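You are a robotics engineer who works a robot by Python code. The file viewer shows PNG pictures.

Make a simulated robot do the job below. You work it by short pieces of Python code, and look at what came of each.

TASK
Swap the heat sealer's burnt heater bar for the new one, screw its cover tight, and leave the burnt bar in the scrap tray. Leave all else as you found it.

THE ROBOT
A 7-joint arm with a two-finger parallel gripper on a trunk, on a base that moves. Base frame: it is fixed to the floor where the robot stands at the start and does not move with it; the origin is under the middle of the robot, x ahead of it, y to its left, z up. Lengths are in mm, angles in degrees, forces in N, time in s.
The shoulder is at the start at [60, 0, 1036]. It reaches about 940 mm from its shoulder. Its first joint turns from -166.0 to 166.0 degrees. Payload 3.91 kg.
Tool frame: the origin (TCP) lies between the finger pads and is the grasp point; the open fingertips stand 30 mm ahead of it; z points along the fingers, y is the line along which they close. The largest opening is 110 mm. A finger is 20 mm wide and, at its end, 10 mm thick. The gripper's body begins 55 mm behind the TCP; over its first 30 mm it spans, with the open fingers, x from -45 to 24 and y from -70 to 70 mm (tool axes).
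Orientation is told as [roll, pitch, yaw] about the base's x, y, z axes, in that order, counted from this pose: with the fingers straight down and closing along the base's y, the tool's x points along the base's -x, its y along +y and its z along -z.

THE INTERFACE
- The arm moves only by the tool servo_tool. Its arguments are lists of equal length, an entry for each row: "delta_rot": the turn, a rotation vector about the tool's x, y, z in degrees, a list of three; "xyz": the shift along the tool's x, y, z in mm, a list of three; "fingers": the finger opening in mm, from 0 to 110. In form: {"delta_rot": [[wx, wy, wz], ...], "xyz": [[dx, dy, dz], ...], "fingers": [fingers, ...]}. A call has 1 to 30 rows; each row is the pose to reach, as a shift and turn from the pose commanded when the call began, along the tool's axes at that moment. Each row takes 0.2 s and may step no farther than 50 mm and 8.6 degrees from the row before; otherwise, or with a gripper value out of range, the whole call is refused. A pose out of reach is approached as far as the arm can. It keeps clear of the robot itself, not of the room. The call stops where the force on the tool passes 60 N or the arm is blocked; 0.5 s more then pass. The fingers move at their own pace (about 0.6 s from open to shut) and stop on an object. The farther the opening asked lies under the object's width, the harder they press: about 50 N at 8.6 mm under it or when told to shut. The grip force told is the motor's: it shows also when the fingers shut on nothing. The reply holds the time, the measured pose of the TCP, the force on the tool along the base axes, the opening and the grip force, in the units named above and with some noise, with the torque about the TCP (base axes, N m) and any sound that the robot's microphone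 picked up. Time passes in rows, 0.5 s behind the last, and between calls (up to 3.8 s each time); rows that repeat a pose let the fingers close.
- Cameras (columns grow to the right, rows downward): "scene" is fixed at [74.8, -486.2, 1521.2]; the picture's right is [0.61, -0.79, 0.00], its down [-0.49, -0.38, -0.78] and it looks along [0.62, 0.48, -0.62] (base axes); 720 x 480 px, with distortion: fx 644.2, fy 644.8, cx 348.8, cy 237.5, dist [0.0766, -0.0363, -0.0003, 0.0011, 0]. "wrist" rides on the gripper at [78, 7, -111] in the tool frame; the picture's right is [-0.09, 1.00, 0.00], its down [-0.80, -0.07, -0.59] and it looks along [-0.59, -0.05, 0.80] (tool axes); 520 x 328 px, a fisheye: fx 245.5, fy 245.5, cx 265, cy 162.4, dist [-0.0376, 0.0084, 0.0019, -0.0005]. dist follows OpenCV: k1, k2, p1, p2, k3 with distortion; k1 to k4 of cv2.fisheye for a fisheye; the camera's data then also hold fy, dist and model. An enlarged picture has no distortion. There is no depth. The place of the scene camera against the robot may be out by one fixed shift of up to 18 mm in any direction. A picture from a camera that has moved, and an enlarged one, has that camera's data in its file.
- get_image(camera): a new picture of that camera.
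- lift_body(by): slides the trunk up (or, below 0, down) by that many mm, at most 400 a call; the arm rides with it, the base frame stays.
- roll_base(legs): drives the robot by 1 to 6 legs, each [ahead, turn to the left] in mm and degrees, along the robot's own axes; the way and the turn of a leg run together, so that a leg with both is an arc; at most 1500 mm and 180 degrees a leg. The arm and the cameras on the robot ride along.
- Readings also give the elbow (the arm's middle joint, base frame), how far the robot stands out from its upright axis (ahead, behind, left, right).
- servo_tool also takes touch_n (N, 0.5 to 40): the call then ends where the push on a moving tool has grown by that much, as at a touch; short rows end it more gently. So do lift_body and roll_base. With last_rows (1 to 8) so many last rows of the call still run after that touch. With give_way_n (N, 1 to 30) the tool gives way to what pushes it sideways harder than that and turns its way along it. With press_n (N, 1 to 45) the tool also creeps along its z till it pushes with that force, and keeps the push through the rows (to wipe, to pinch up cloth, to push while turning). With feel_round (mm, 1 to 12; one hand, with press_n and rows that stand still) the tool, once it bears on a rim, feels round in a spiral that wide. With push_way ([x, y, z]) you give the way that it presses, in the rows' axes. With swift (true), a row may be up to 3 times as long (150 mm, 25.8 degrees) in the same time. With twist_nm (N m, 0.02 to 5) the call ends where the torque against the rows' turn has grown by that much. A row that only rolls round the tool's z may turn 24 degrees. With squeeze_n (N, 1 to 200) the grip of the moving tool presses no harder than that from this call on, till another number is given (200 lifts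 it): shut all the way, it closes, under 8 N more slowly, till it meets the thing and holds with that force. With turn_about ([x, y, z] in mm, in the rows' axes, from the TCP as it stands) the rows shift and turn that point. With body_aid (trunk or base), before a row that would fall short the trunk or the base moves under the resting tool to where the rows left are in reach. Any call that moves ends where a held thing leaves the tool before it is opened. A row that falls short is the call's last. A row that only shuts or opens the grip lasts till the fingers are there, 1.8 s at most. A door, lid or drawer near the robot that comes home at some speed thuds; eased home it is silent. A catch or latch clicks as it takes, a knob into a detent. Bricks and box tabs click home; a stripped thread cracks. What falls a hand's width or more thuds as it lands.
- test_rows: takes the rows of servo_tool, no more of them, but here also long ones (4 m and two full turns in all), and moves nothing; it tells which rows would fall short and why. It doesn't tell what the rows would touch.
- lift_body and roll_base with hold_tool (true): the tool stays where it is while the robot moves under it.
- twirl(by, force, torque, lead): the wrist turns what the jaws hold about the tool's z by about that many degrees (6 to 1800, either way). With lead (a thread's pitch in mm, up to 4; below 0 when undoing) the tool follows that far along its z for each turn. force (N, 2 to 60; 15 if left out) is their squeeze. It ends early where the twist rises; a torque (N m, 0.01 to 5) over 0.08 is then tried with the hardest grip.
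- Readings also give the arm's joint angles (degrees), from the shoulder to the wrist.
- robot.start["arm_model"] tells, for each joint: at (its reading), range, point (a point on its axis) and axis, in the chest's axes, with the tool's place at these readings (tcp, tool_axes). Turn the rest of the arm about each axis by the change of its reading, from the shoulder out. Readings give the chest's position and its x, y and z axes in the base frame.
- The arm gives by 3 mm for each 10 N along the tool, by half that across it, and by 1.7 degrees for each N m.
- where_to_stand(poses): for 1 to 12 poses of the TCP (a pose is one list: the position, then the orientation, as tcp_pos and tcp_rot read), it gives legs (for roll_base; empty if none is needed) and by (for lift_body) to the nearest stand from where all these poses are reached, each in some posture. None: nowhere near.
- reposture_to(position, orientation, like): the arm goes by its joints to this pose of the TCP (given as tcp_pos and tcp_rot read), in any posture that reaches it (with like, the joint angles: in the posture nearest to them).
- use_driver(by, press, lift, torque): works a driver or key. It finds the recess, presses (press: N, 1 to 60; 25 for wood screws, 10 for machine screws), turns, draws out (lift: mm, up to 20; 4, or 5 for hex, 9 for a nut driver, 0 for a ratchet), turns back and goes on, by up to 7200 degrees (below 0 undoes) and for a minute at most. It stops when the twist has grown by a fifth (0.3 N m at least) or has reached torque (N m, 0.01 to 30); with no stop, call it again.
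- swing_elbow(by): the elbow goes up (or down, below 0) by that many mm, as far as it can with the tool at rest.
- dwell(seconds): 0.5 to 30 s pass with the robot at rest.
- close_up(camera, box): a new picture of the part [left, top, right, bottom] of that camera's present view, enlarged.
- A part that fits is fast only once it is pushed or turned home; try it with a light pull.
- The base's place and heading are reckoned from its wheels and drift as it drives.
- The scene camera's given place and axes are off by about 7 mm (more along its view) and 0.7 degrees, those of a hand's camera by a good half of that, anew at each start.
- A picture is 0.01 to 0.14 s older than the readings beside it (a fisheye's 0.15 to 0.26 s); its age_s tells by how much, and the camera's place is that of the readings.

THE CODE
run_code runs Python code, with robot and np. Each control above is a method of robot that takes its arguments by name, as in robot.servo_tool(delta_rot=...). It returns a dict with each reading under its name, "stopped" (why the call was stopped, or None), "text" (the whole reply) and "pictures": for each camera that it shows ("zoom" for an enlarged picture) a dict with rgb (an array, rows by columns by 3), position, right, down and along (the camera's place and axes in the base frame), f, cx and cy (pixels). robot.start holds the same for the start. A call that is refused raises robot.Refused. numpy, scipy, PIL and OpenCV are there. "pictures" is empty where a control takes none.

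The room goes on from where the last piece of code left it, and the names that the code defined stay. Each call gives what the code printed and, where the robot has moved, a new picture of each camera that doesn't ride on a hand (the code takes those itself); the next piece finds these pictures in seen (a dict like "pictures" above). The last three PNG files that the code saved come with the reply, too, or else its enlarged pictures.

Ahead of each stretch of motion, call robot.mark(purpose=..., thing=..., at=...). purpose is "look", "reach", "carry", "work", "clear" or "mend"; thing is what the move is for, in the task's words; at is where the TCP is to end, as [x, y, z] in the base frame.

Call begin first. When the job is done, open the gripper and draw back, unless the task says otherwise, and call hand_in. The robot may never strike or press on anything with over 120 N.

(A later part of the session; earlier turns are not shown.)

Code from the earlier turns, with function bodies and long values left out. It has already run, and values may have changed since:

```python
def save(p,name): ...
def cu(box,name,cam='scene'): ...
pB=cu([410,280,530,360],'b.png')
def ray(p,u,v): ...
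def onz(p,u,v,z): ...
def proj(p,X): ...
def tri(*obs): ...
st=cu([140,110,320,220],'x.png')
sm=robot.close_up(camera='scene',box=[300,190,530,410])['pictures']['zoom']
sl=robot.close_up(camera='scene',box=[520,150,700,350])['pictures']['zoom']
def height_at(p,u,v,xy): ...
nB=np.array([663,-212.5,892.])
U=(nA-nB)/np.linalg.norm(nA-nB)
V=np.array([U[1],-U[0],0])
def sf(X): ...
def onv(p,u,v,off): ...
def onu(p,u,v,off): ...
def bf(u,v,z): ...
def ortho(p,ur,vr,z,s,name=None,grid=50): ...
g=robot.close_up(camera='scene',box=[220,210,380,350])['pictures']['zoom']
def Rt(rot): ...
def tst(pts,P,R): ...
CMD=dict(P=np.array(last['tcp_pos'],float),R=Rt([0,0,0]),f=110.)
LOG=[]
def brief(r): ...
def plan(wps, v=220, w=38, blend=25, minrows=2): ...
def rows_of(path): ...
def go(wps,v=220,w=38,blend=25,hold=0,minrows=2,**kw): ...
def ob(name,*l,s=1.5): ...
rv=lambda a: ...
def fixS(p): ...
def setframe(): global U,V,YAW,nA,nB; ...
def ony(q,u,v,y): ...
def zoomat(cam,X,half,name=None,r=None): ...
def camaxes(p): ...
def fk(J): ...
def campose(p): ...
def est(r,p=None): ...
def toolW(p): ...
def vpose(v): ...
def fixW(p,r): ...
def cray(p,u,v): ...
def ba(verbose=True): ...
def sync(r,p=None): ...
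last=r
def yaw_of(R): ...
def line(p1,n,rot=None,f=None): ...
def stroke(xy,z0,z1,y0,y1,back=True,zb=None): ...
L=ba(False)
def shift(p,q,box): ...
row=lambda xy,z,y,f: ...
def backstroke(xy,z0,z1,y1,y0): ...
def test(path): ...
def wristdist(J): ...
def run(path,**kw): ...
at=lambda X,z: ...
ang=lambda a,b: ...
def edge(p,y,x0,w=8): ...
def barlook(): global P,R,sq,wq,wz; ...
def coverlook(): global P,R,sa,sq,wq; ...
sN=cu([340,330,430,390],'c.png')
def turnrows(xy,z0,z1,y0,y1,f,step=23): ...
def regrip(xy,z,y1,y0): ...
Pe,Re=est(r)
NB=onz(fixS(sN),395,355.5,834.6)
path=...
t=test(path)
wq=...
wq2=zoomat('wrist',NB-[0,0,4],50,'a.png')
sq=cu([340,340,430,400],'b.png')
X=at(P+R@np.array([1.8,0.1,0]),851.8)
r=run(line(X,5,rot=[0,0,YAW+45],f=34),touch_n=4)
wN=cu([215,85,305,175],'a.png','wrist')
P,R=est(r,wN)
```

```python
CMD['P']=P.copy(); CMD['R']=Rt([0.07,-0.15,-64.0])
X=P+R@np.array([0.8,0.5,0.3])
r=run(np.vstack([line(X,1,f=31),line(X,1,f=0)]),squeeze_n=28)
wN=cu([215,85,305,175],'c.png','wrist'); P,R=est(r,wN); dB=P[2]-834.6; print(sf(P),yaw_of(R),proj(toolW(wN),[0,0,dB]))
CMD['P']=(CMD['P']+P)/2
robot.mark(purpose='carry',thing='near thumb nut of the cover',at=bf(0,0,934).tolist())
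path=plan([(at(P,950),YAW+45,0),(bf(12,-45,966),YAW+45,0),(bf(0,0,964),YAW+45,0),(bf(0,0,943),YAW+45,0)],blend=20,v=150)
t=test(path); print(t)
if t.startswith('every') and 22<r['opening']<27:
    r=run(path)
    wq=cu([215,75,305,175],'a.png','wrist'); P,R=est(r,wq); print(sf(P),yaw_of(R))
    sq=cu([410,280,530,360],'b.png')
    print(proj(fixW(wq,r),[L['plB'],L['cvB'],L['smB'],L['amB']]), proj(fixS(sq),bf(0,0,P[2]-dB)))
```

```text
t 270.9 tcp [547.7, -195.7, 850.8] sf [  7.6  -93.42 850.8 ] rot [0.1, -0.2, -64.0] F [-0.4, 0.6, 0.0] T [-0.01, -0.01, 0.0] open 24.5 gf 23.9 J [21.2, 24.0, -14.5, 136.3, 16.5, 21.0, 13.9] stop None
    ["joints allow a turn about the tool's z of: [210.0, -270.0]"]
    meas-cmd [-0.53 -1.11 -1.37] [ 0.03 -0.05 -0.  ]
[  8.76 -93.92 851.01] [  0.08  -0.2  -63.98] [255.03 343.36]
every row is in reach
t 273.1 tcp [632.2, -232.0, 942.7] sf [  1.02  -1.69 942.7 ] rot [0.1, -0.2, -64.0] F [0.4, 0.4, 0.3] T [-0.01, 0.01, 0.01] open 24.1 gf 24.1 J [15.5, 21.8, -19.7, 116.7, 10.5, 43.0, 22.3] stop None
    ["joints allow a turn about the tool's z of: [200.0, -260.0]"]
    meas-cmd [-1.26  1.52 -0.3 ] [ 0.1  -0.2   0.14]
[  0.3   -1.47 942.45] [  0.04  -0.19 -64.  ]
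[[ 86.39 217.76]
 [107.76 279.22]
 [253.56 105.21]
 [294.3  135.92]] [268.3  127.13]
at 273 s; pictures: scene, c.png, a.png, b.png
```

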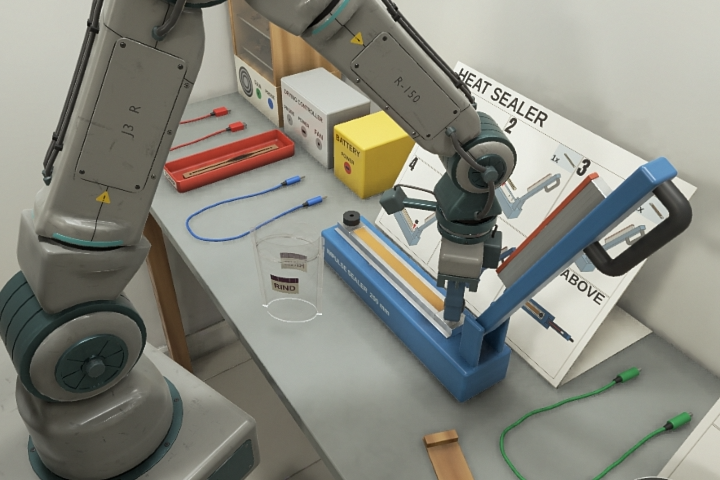

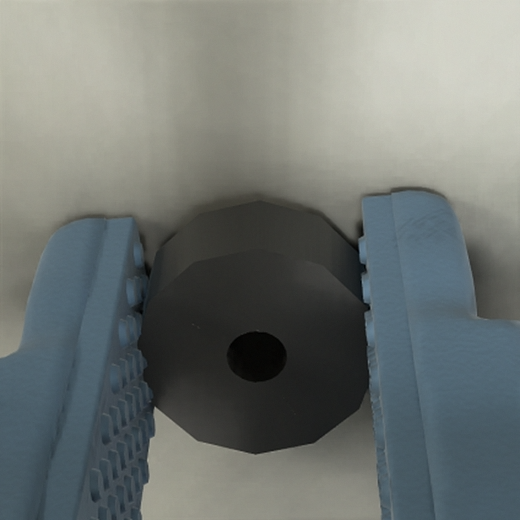

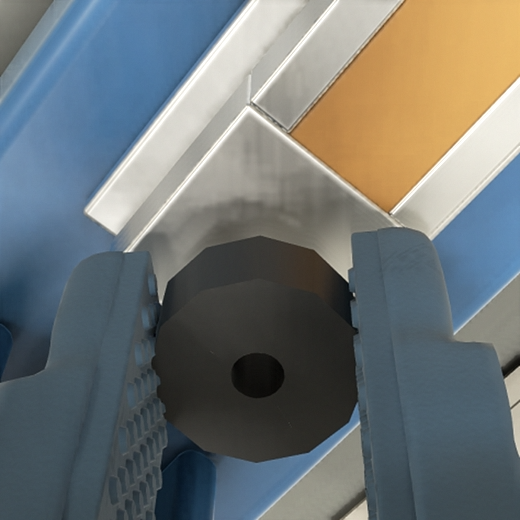

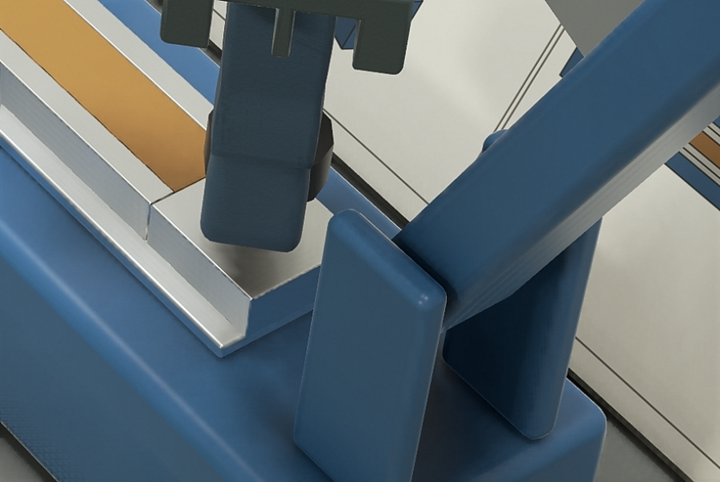

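```python
OFF=onz(toolW(wN),257,356.5,dB); print(OFF)
CMD['P']=P.copy(); CMD['R']=R.copy()
X=P+0.6*U+0.1*V
r=run([row(X,z,YAW+45,0) for z in np.arange(P[2]-0.8,930,-1.2)],touch_n=4)
wq=cu([215,75,305,175],'a.png','wrist'); P,R=est(r,wq); print(sf(P),yaw_of(R))
sq=cu([410,280,530,360],'b.png')
```

```text
[-1.73  0.03 16.41]
t 275.4 tcp [634.5, -233.2, 934.9] sf [  0.64   0.88 934.9 ] rot [0.0, 0.0, -64.3] F [-0.1, 0.0, 1.1] T [0.01, -0.01, -0.01] open 24.1 gf 24.4 J [15.8, 22.7, -19.4, 116.5, 11.1, 42.6, 22.1] stop stopped in row 9: the force on the tool changed by as much as was asked; the commanded pose now lies on the row's line, as far along as the tool got
    ["joints allow a turn about the tool's z of: [200.0, -260.0]", "stopped in row 9: the force on the tool changed by as much as was asked; the commanded pose now lies on the row's line, as far along as the tool got"]
    meas-cmd [ 2.04 -0.98  4.05] [ 0.    0.   -0.16]
[  0.91   0.87 935.88] [  0.02   0.08 -64.27]
at 275 s; pictures: scene, a.png, b.png
```

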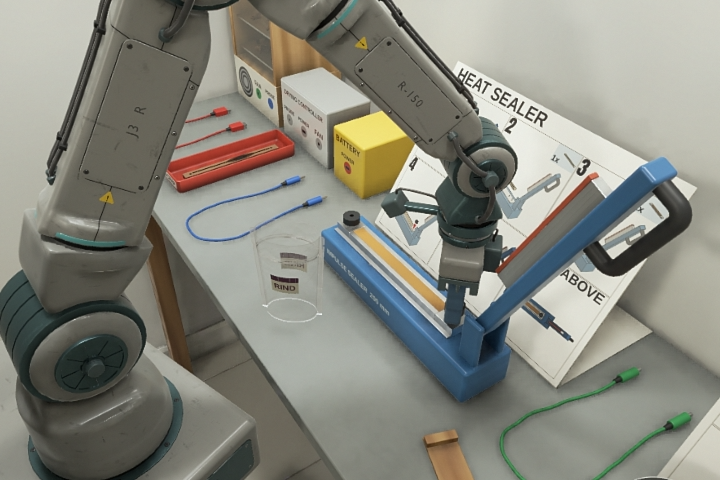

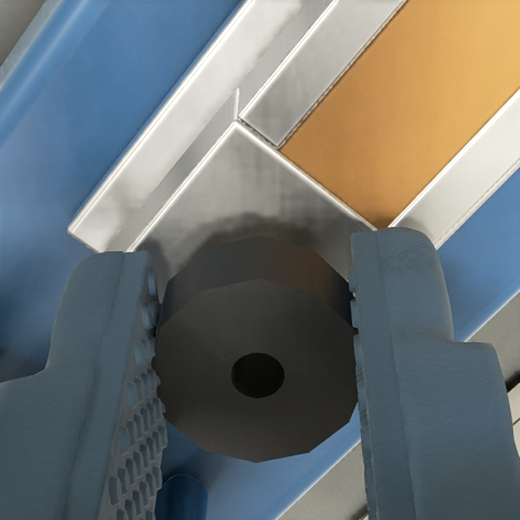

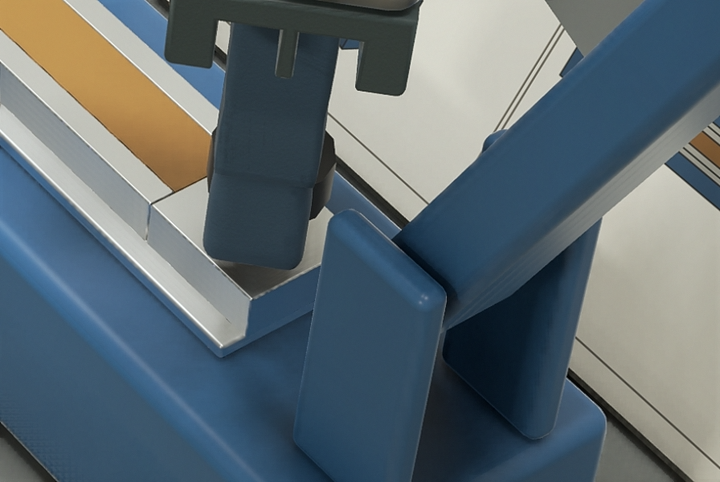

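```python
b=sf(P)+(sf(L['plB'])-sf(onz(fixW(wq,last),69,230,884.9))); print(b)
Pm=(sf(P)+b)/2; nut=sf(bf(*Pm)+R@OFF); print('nut',nut,proj(fixS(sq),[bf(nut[0],nut[1],nut[2]-3),bf(0,0,nut[2]-3)]))
```

```text
[  0.11   0.77 935.84]
nut [ -0.68   2.05 919.45] [[272.86 157.41]
 [263.5  159.21]]
at 275 s; pictures: none, as the robot has not moved
```

```python
robot.mark(purpose='mend',thing='near thumb nut of the cover',at=bf(1.2,-1.2,933.5).tolist())
CMD['P']=bf(*Pm); CMD['R']=R.copy()
X=CMD['P']+0.6*U-2.05*V
r=run([row(X,936.3,YAW+45,0)]+[row(X,z,YAW+45,0) for z in np.arange(935.6,930,-0.9)],touch_n=4)
wq=cu([215,75,305,175],'a.png','wrist'); P,R=est(r,wq); print(sf(P),yaw_of(R))
sq=cu([410,280,530,360],'b.png')
```

```text
t 277.2 tcp [632.9, -232.9, 932.8] sf [  0.4   -0.73 932.8 ] rot [0.0, -0.1, -64.3] F [-0.5, -0.1, -0.5] T [-0.02, -0.04, 0.0] open 24.1 gf 24.4 J [15.7, 22.8, -19.4, 117.0, 11.2, 41.9, 22.1] stop stopped in row 6: the force on the tool changed by as much as was asked; the commanded pose now lies on the row's line, as far along as the tool got
    ["joints allow a turn about the tool's z of: [200.0, -260.0]", "stopped in row 6: the force on the tool changed by as much as was asked; the commanded pose now lies on the row's line, as far along as the tool got"]
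    meas-cmd [ 0.24 -0.83  2.6 ] [ 0.   -0.1  -0.16]
[  1.27  -1.02 933.21] [  0.01  -0.04 -64.29]
at 277 s; pictures: scene, a.png, b.png
```

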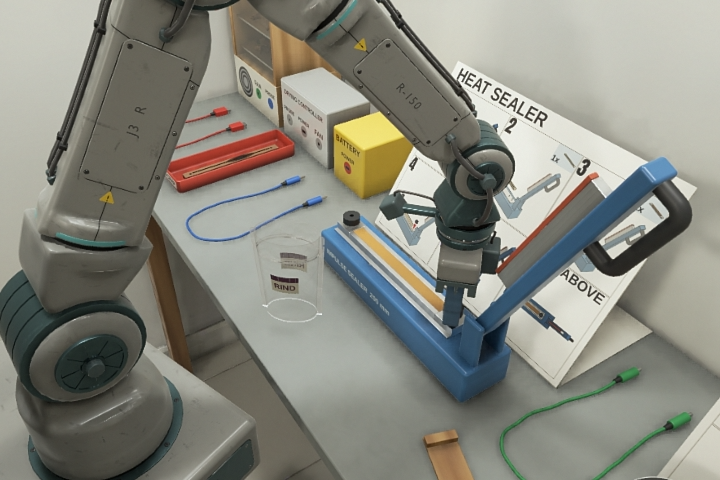

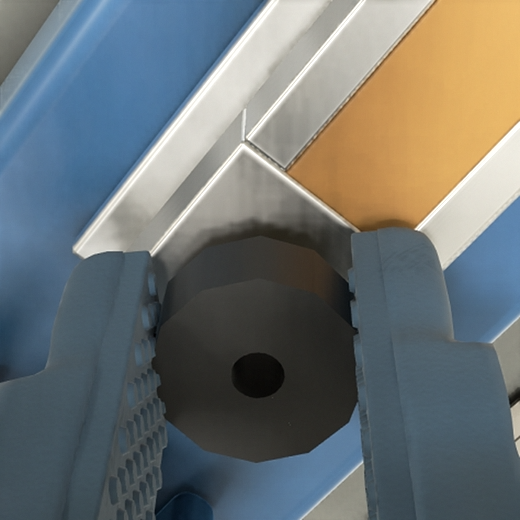

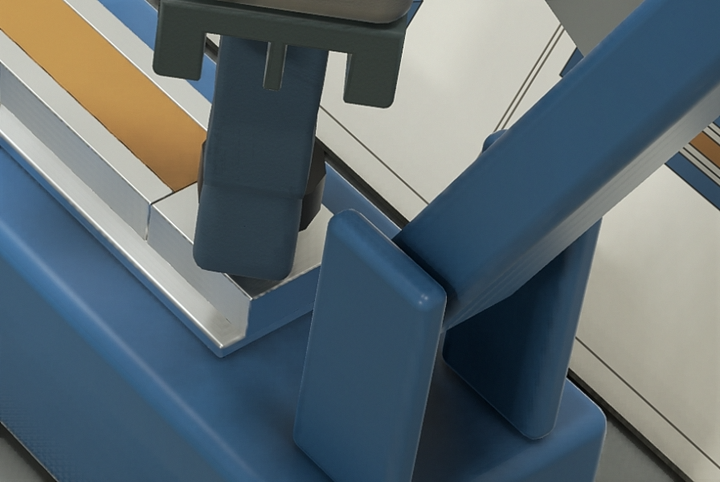

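```python
robot.mark(purpose='work',thing='near thumb nut of the cover',at=bf(0,0,931).tolist())
CMD['P']=bf(1.2,-1.15,933.2); CMD['R']=R.copy()
def about(y): return nB-Rt([0,0,y])@np.array([OFF[0],OFF[1],0])
ys=YAW+45-np.array([3,15,35,55,75,87,90]); zs=[932.0,931.8,931.7,931.6,931.55,931.5,931.5]
r=run([row(about(y),z,y,0) for y,z in zip(ys,zs)],twist_nm=0.4); tB=90
wq=cu([215,75,305,175],'a.png','wrist'); P,R=est(r,wq); print(sf(P),yaw_of(R))
sq=cu([410,280,530,360],'b.png'); print(shift(pB,sq,(238,153,287,190)))
```

```text
t 279.2 tcp [636.0, -232.9, 932.3] sf [  1.42   2.2  932.3 ] rot [0.0, 0.2, -154.1] F [2.2, -2.8, 1.4] T [-0.03, -0.05, 0.03] open 24.1 gf 23.9 J [-1.0, 27.1, -40.3, 116.7, 25.0, 44.7, 99.6] stop None
    ["joints allow a turn about the tool's z of: [110.0, -350.0]"]
    meas-cmd [ 1.   -0.16  0.8 ] [0.   0.2  0.04]
[  1.45   1.63 932.56] [  -0.01    0.2  -154.08]
[  1.88 -12.47   0.96]
at 279 s; pictures: scene, a.png, b.png
```

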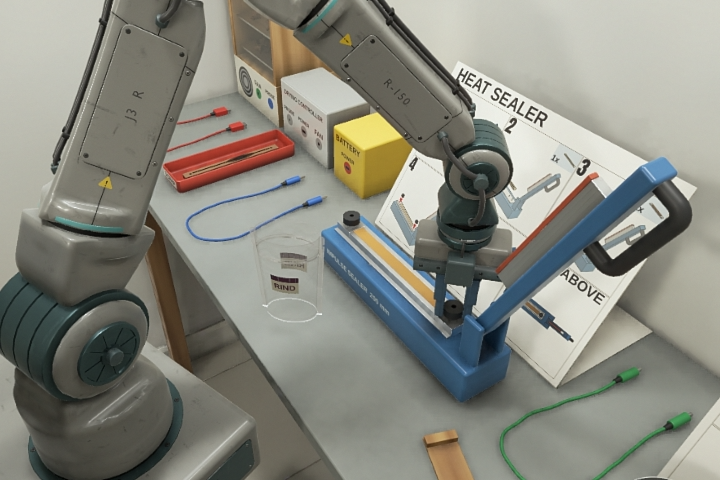

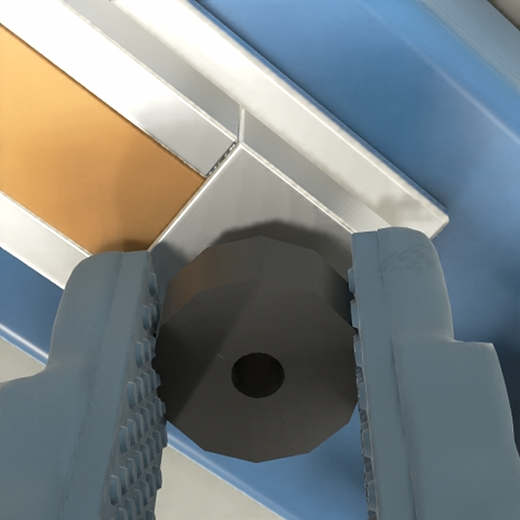

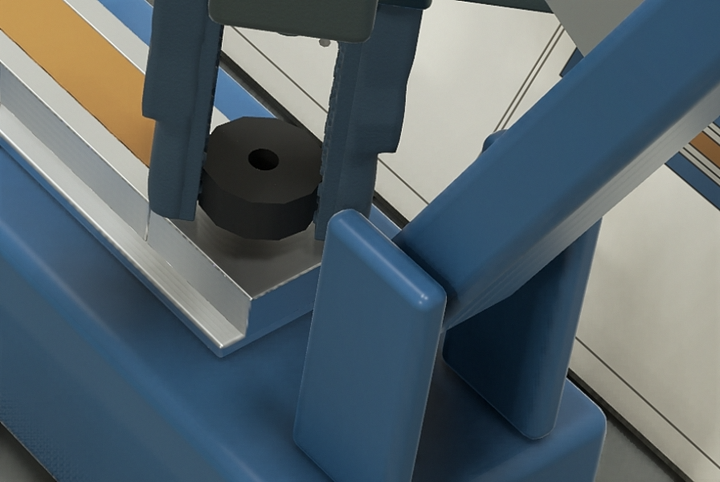

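```python
CMD['P']=CMD['P']+0.15*U+0.3*V
zz=934.8; h0=-12.47
for k in range(7):
    z0=CMD['P'][2]
    p=backstroke(nB,z0,zz,YAW-45,YAW+45); p[0][:2]=CMD['P'][:2]
    p+=stroke(nB,zz,zz-.25,YAW+45,YAW-45)+stroke(nB,zz-.25,zz-.5,YAW+45,YAW-45,back=False); zz-=.5; tB+=180
    r=run(p)
    sq=cu([410,280,530,360],'b.png'); s=shift(pB,sq,(238,153,287,190)); print(tB,s,r['elbow'])
    if r['stopped'] or s[1]-h0<1.0 or np.linalg.norm(r['force'])>8 or s[1]>-1.7: break
    h0=s[1]
wq=cu([215,75,305,175],'a.png','wrist'); P,R=est(r,wq); print(sf(P),yaw_of(R))
```

```text
Traceback (most recent call last):
  File "code81", line 8, in <module>
    r=run(p)
  File "code45", line 4, in run
    r=_run(path,**kw)
  File "code15", line 38, in run
    r=robot.servo_tool(**rows_of(path),**kw); last=r
Refused: row 2 steps farther than a row can; nothing moved
at 279 s; pictures: scene
```

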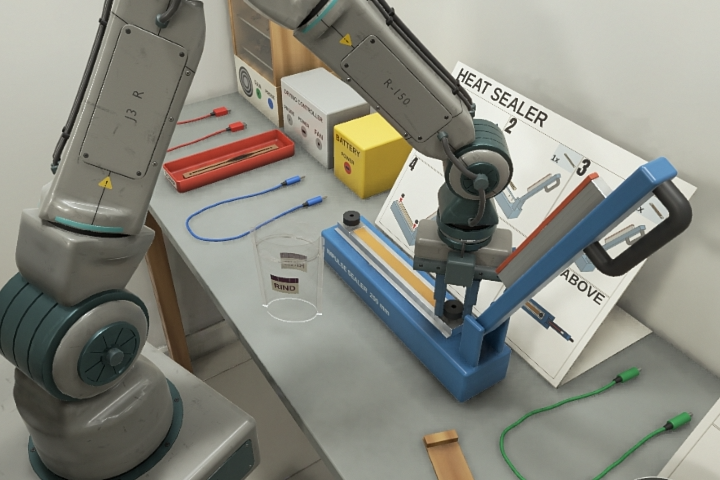

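```python
zz=934.8; h0=-12.47; tB=90
for k in range(7):
    z0=CMD['P'][2]
    p=backstroke(nB,z0,zz,YAW-45,YAW+45)
    for i in range(6): p[i][:2]=CMD['P'][:2]+(nB[:2]-CMD['P'][:2])*i/5
    p+=stroke(nB,zz,zz-.25,YAW+45,YAW-45)+stroke(nB,zz-.25,zz-.5,YAW+45,YAW-45,back=False)
    r=run(p); zz-=.5; tB+=180
    sq=cu([410,280,530,360],'b.png'); s=shift(pB,sq,(238,153,287,190)); print(tB,s,r['elbow'])
    if r['stopped'] or s[1]-h0<1.0 or np.linalg.norm(r['force'])>8 or s[1]>-1.7: break
    h0=s[1]
wq=cu([215,75,305,175],'a.png','wrist'); P,R=est(r,wq); print(sf(P),yaw_of(R))
```

```text
t 286.6 tcp [635.8, -232.8, 933.8] sf [  1.45   1.97 933.8 ] rot [-0.1, 0.2, -153.9] F [5.9, -0.7, 0.2] T [0.02, 0.06, 0.05] open 24.0 gf 28.9 J [-0.7, 26.7, -40.0, 116.6, 24.4, 45.0, 99.9] stop None
    ["joints allow a turn about the tool's z of: [110.0, -350.0]"]
    meas-cmd [ 2.34  0.72 -0.5 ] [-0.1   0.2   0.24]
270 [  1.58 -10.72   0.97] [460.9, -20.5, 1362.4]
t 294.2 tcp [633.4, -233.4, 933.4] sf [  0.09  -0.1  933.4 ] rot [0.0, 0.2, -154.1] F [3.7, 0.8, 0.5] T [-0.08, -0.12, 0.02] open 24.0 gf 29.4 J [-0.4, 26.7, -39.8, 116.8, 24.4, 44.7, 99.9] stop None
    ["joints allow a turn about the tool's z of: [110.0, -350.0]"]
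    meas-cmd [-0.06  0.12 -0.4 ] [0.   0.2  0.04]
450 [ 1.48 -9.13  0.97] [462.3, -23.1, 1363.6]
t 301.4 tcp [633.5, -233.4, 933.3] sf [  0.13  -0.   933.3 ] rot [-0.1, 0.3, -154.2] F [2.8, 0.4, 0.9] T [0.04, -0.03, 0.02] open 24.0 gf 29.3 J [-0.2, 26.7, -39.6, 116.7, 24.4, 44.7, 100.0] stop None
    ["joints allow a turn about the tool's z of: [110.0, -350.0]"]
    meas-cmd [0.04 0.12 0.  ] [-0.1   0.3  -0.06]
630 [ 1.14 -7.48  0.96] [462.7, -25.4, 1362.8]
t 308.6 tcp [634.4, -234.1, 932.4] sf [ -0.24   1.08 932.4 ] rot [0.1, 0.2, -153.6] F [6.8, 1.4, 0.1] T [-0.15, -0.12, 0.02] open 24.0 gf 29.5 J [0.1, 26.6, -39.1, 116.9, 24.3, 44.3, 99.6] stop None
    ["joints allow a turn about the tool's z of: [110.0, -350.0]"]
    meas-cmd [ 0.94 -0.58 -0.4 ] [0.1  0.2  0.54]
810 [ 0.94 -5.83  0.99] [464.7, -25.5, 1365.6]
t 316.8 tcp [634.2, -234.3, 932.2] sf [ -0.49   0.96 932.2 ] rot [-0.2, 0.2, -154.2] F [4.2, 0.1, 0.1] T [0.01, 0.03, 0.07] open 24.0 gf 29.4 J [-0.1, 26.8, -39.3, 116.7, 24.2, 44.5, 100.3] stop None
    ["joints allow a turn about the tool's z of: [110.0, -350.0]"]
    meas-cmd [ 0.74 -0.78 -0.1 ] [-0.2   0.2  -0.06]
990 [ 0.69 -4.14  0.98] [461.4, -25.0, 1362.3]
t 324.9 tcp [634.0, -234.3, 931.9] sf [ -0.56   0.77 931.9 ] rot [0.0, 0.2, -154.1] F [5.3, -0.3, -0.4] T [0.03, 0.04, 0.04] open 24.0 gf 29.5 J [0.1, 26.7, -39.1, 116.8, 24.2, 44.3, 100.1] stop None
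    ["joints allow a turn about the tool's z of: [110.0, -350.0]"]
    meas-cmd [ 0.54 -0.78  0.1 ] [0.   0.2  0.04]
1170 [ 0.32 -2.55  0.96] [462.3, -26.4, 1361.7]
t 332.3 tcp [633.8, -234.2, 932.1] sf [ -0.53   0.54 932.1 ] rot [0.0, 0.3, -154.4] F [4.4, 0.3, 0.2] T [-0.01, -0.01, 0.05] open 24.0 gf 29.7 J [0.1, 26.8, -39.1, 116.9, 24.5, 44.2, 100.2] stop None
    ["joints allow a turn about the tool's z of: [110.0, -350.0]"]
    meas-cmd [ 0.34 -0.68  0.8 ] [ 0.    0.3  -0.26]
1350 [ 0.17 -0.88  0.98] [462.3, -26.4, 1361.7]
[  0.26   0.55 931.62] [  -0.01    0.29 -154.4 ]
at 332 s; pictures: scene, b.png, a.png
```

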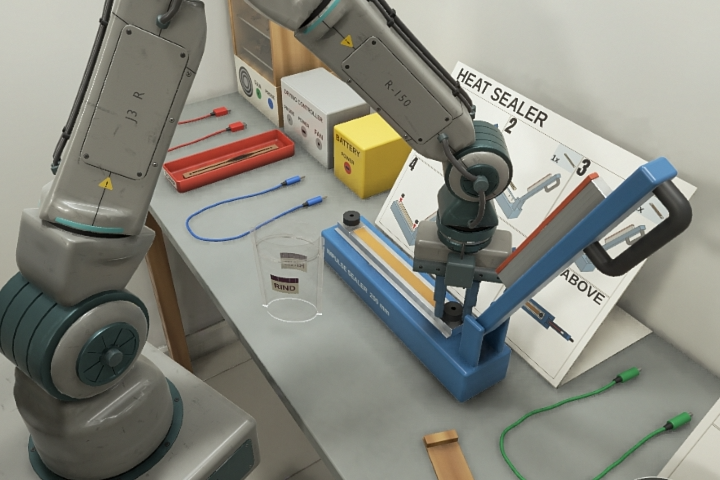

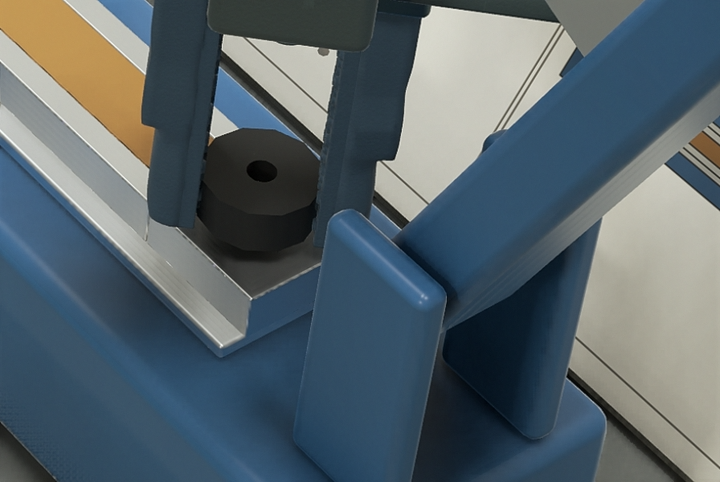

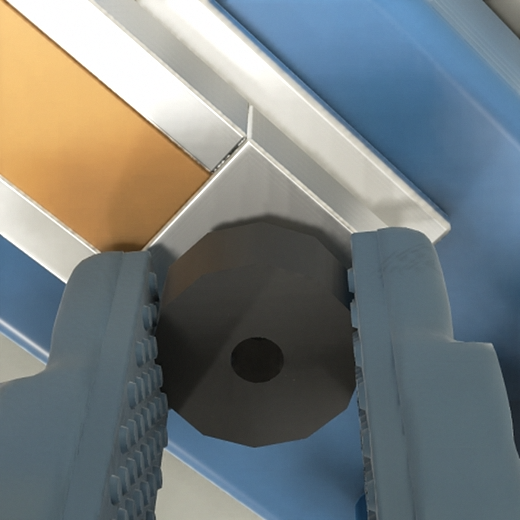

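```python
CMD['P']=CMD['P']+np.array([0.4,0,0])
def regripB(y1,y0):
    p=backstroke(nB,CMD['P'][2],zz,y1,y0)
    for i in range(6): p[i][:2]=CMD['P'][:2]+(nB[:2]-CMD['P'][:2])*i/5
    return p+[row(nB,zz,y0,0)]
r=run(regripB(YAW-45,YAW+45),squeeze_n=200)
r=run([row(nB,zz-a/360,YAW+45-a,0) for a in (12,32,52,66,75,81,86,90)],twist_nm=0.5)
sq=cu([410,280,530,360],'b.png'); print(shift(pB,sq,(238,153,287,190)),shift(pB,sq,(330,260,450,450)))
wq=cu([215,75,305,175],'a.png','wrist'); P,R=est(r,wq); print(sf(P),yaw_of(R))
```

```text
t 334.6 tcp [634.4, -233.2, 930.2] sf [  0.61   0.78 930.2 ] rot [0.0, 0.0, -63.9] F [2.0, 0.5, 0.4] T [-0.05, 0.08, 0.02] open 23.5 gf 50.1 J [17.1, 22.9, -17.9, 116.9, 10.5, 41.7, 22.3] stop None
    ["joints allow a turn about the tool's z of: [200.0, -260.0]"]
    meas-cmd [ 0.94  0.32 -1.1 ] [0.   0.   0.24]
t 336.6 tcp [634.2, -233.0, 931.2] sf [  0.73   0.53 931.2 ] rot [-0.2, 0.3, -153.8] F [8.0, -0.4, 0.4] T [0.12, 0.04, 0.1] open 23.5 gf 49.9 J [0.4, 26.8, -38.8, 116.8, 24.4, 44.4, 99.7] stop None
    ["joints allow a turn about the tool's z of: [110.0, -350.0]"]
    meas-cmd [0.74 0.52 0.15] [-0.2   0.3   0.34]
[ 0.   -0.02  0.99] [0.14 0.23 0.8 ]
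[  0.64   0.6  931.17] [  -0.24    0.29 -153.84]
at 337 s; pictures: scene, b.png, a.png
```

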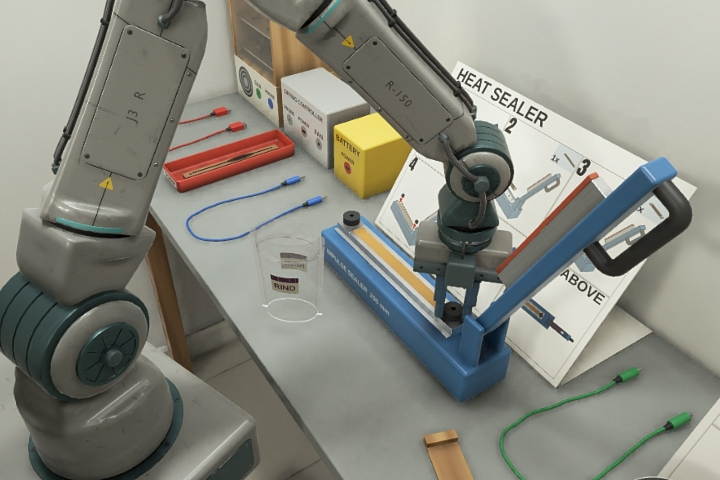

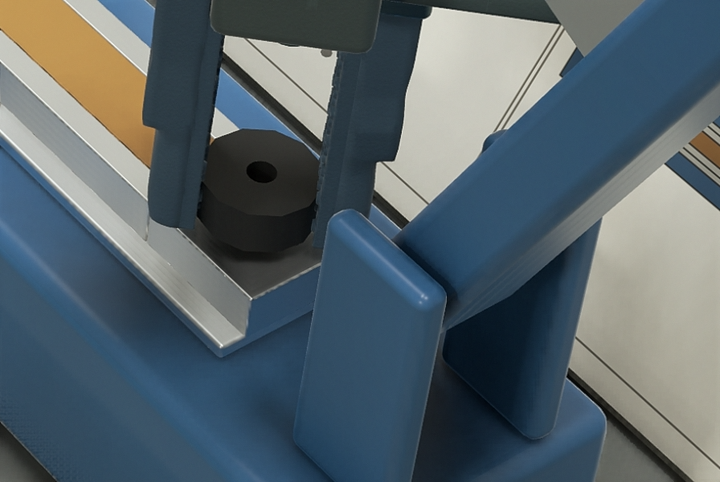

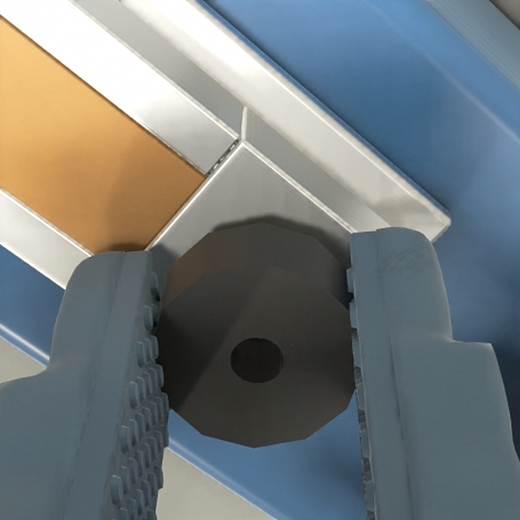

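```python
r=run(regripB(YAW-45,YAW+15)); y=YAW+15; da=16
for k in range(6):
    n=max(2,int(np.ceil(da/2.5)))
    r=run([row(nB,zz-0.1,y-da*(i+1)/n,0) for i in range(n)],twist_nm=0.65); y-=da
    tq=r['wrist_torque'][2]; print(YAW+15-y,tq)
    if r['stopped'] or tq>0.48: break
    da=float(np.clip((0.55-tq)/0.022,3,min(14,y-(YAW-45))))
    if y<=YAW-44: break
sq=cu([410,280,530,360],'b.png'); print(shift(pB,sq,(238,153,287,190)),shift(pB,sq,(330,260,450,450)))
wq=cu([215,75,305,175],'a.png','wrist'); P,R=est(r,wq); print(sf(P),yaw_of(R))
```

```text
t 339.7 tcp [633.9, -233.5, 930.4] sf [  0.16   0.41 930.4 ] rot [-0.1, 0.1, -94.0] F [2.6, -0.4, 0.1] T [0.02, -0.03, 0.02] open 25.3 gf 50.0 J [11.4, 23.9, -24.9, 116.8, 14.7, 42.4, 48.5] stop None
    ["joints allow a turn about the tool's z of: [170.0, -290.0]"]
    meas-cmd [ 0.44  0.02 -0.9 ] [-0.1   0.1   0.14]
t 341.4 tcp [634.0, -233.1, 930.3] sf [  0.57   0.37 930.3 ] rot [-0.1, 0.1, -109.1] F [4.0, -0.8, 0.7] T [0.03, -0.02, 0.19] open 25.3 gf 50.2 J [8.3, 24.4, -28.5, 116.9, 17.0, 42.6, 61.8] stop None
    ["joints allow a turn about the tool's z of: [150.0, -310.0]"]
    meas-cmd [ 0.54  0.42 -0.9 ] [-0.1   0.1   1.04]
16.0 0.19
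t 342.8 tcp [634.2, -233.1, 930.4] sf [  0.64   0.56 930.4 ] rot [0.1, 0.1, -123.5] F [3.9, -0.1, 1.1] T [-0.02, 0.01, 0.26] open 23.9 gf 50.4 J [5.7, 25.0, -31.8, 116.9, 19.3, 43.0, 73.9] stop None
    ["joints allow a turn about the tool's z of: [140.0, -320.0]"]
    meas-cmd [ 0.74  0.42 -0.8 ] [0.1  0.1  0.64]
30.0 0.26
t 344.3 tcp [634.2, -233.2, 930.5] sf [  0.55   0.59 930.5 ] rot [0.1, 0.1, -136.3] F [3.3, -2.3, 0.7] T [0.09, -0.09, 0.41] open 23.9 gf 49.9 J [3.2, 25.7, -35.0, 117.0, 21.3, 43.4, 85.0] stop None
    ["joints allow a turn about the tool's z of: [120.0, -330.0]"]
    meas-cmd [ 0.74  0.32 -0.7 ] [0.1  0.1  1.03]
43.18181818181819 0.41
t 345.3 tcp [634.2, -233.3, 930.5] sf [  0.45   0.63 930.5 ] rot [0.1, 0.0, -142.5] F [3.7, -2.1, 0.0] T [0.07, 0.03, 0.48] open 23.9 gf 50.3 J [2.1, 26.0, -36.4, 117.0, 22.4, 43.6, 90.3] stop None
    ["joints allow a turn about the tool's z of: [120.0, -340.0]"]
    meas-cmd [ 0.74  0.22 -0.7 ] [0.1  0.   1.19]
49.54545454545456 0.48
t 345.9 tcp [634.2, -233.4, 930.5] sf [  0.36   0.66 930.5 ] rot [0.1, 0.1, -145.6] F [4.7, 0.1, 0.0] T [0.09, -0.05, 0.53] open 23.9 gf 50.0 J [1.6, 26.2, -37.1, 117.0, 23.0, 43.7, 92.7] stop None
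    ["joints allow a turn about the tool's z of: [110.0, -340.0]"]
    meas-cmd [ 0.74  0.12 -0.7 ] [0.1  0.1  1.27]
52.72727272727275 0.53
[-0.04  0.03  0.98] [0.15 0.22 0.8 ]
[  0.73   0.34 931.12] [   0.07    0.21 -145.59]
at 346 s; pictures: scene, b.png, a.png
```

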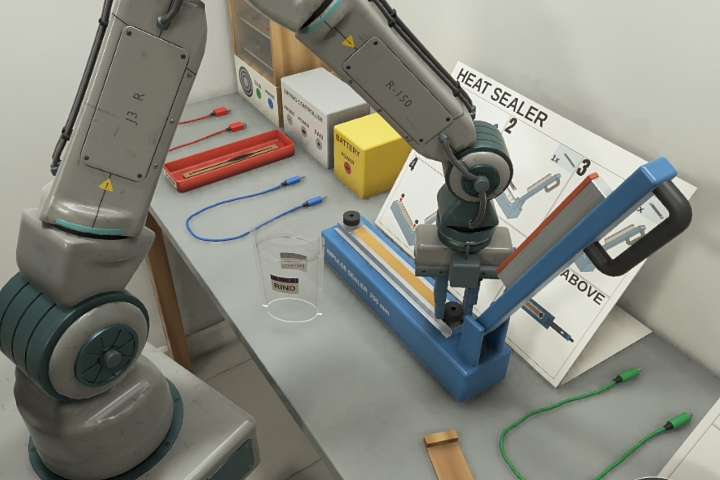

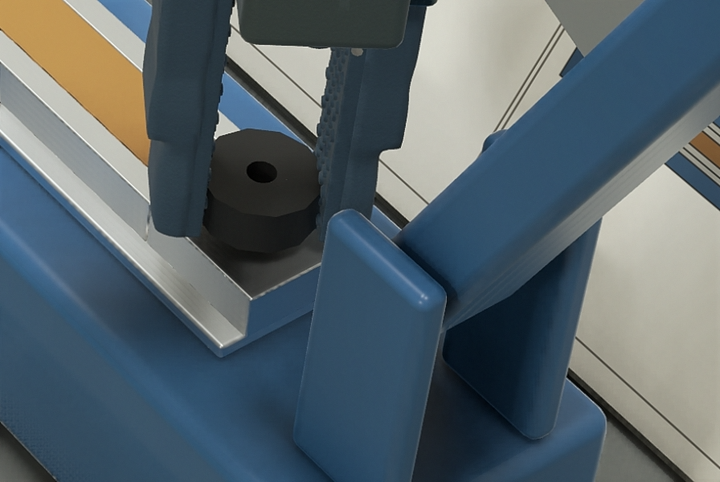

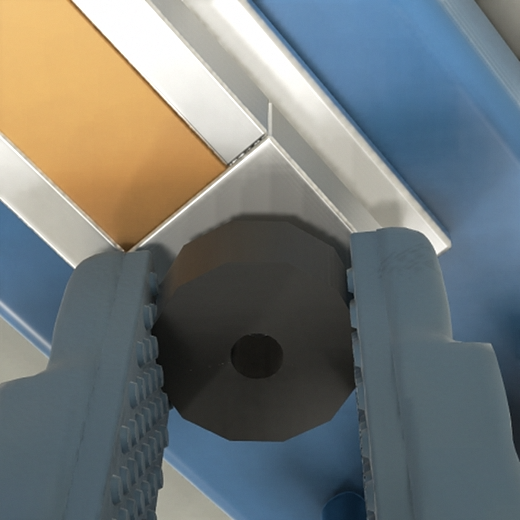

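```python
END=bf(75,-85,1060)
robot.mark(purpose='clear',thing='near thumb nut of the cover',at=END.tolist())
r=run(line(CMD['P'],1,f=36))
path=plan([(bf(0,0,972),y+2,38),(bf(40,-25,1025),y+14,60),(END,y+26,100)],blend=22,v=170)
t=test(path); print(t)
if t.startswith('every'): r=run(path)
WE=robot.get_image(camera='wrist')['pictures']['wrist']; save(WE,'a.png')
se=cu([300,190,530,410],'b.png'); st2=cu([140,110,320,220],'c.png')
g3=robot.close_up(camera='scene',box=[220,210,380,350])['pictures']['zoom']; sl2=robot.close_up(camera='scene',box=[520,150,700,350])['pictures']['zoom']
print('pouch',shift(g,g3,(255,215,360,295)),'tray',shift(st,st2,(85,230,170,360)),'lever',shift(sl,sl2,(520,25,660,200)),'sealer',shift(sm,se,(430,330,575,455)))
print([ (rr['time_s'],l) for _,rr in LOG for l in rr['text'].split('\n') if any(w in l.lower() for w in('sound','heard','crack','thud','click'))])
```

```text
t 346.8 tcp [632.4, -234.3, 930.7] sf [ -1.08  -0.75 930.7 ] rot [0.1, 0.2, -145.7] F [0.3, 0.3, 0.3] T [-0.01, 0.0, -0.01] open 35.8 gf 0.1 J [1.8, 26.2, -37.1, 117.0, 23.0, 43.7, 92.6] stop None
    ['mean force: [0.55, 0.35, 0.26]', "joints allow a turn about the tool's z of: [110.0, -340.0]"]
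    meas-cmd [-1.06 -0.78 -0.5 ] [0.1  0.2  1.17]
every row is in reach
t 348.9 tcp [578.4, -134.1, 1060.6] sf [  75.87  -84.62 1060.6 ] rot [0.1, 0.0, -120.7] F [-0.6, -0.1, 0.1] T [-0.01, 0.01, -0.03] open 100.0 gf 0.1 J [-14.7, -2.8, -36.6, 124.2, -2.0, 58.0, 99.8] stop None
    ["joints allow a turn about the tool's z of: [70.0, -270.0]"]
    meas-cmd [0.64 0.69 0.6 ] [0.1  0.   0.17]
pouch [ 0.02 -0.02  0.99] tray [ 0.03 -0.01  0.99] lever [ 0.01 -0.02  1.  ] sealer [ 0.01 -0.02  0.97]
[]
at 349 s; pictures: scene, a.png, b.png, c.png
```

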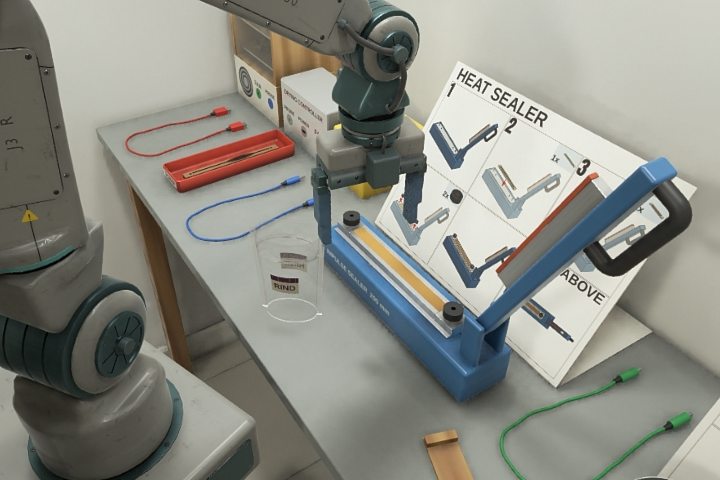

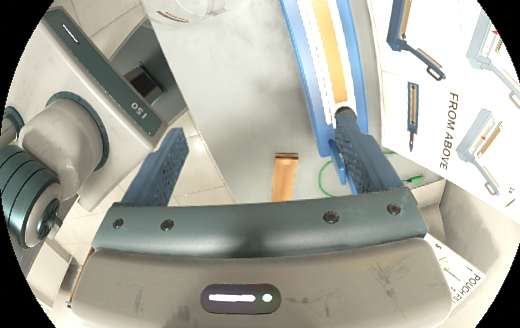

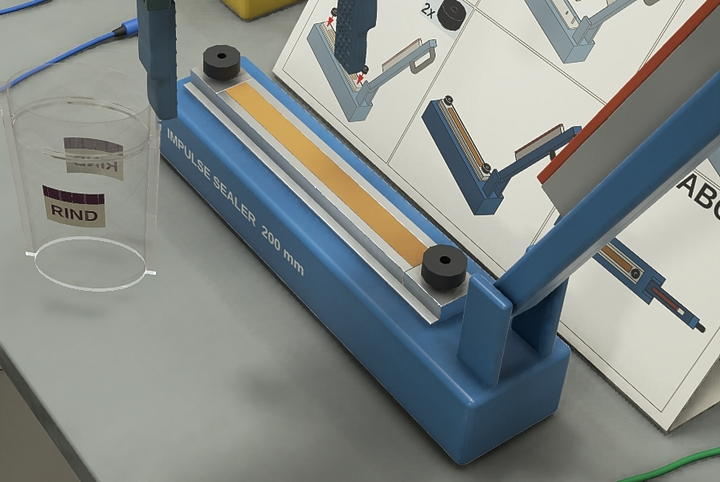

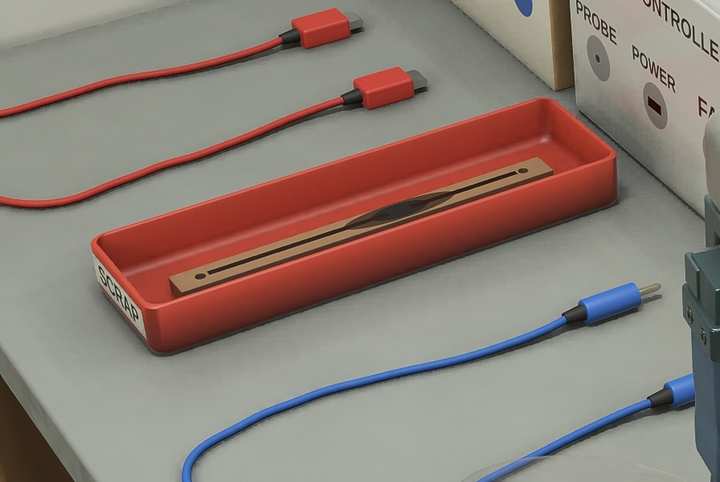

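Request:
hand_in()

```text
Handed in.
```

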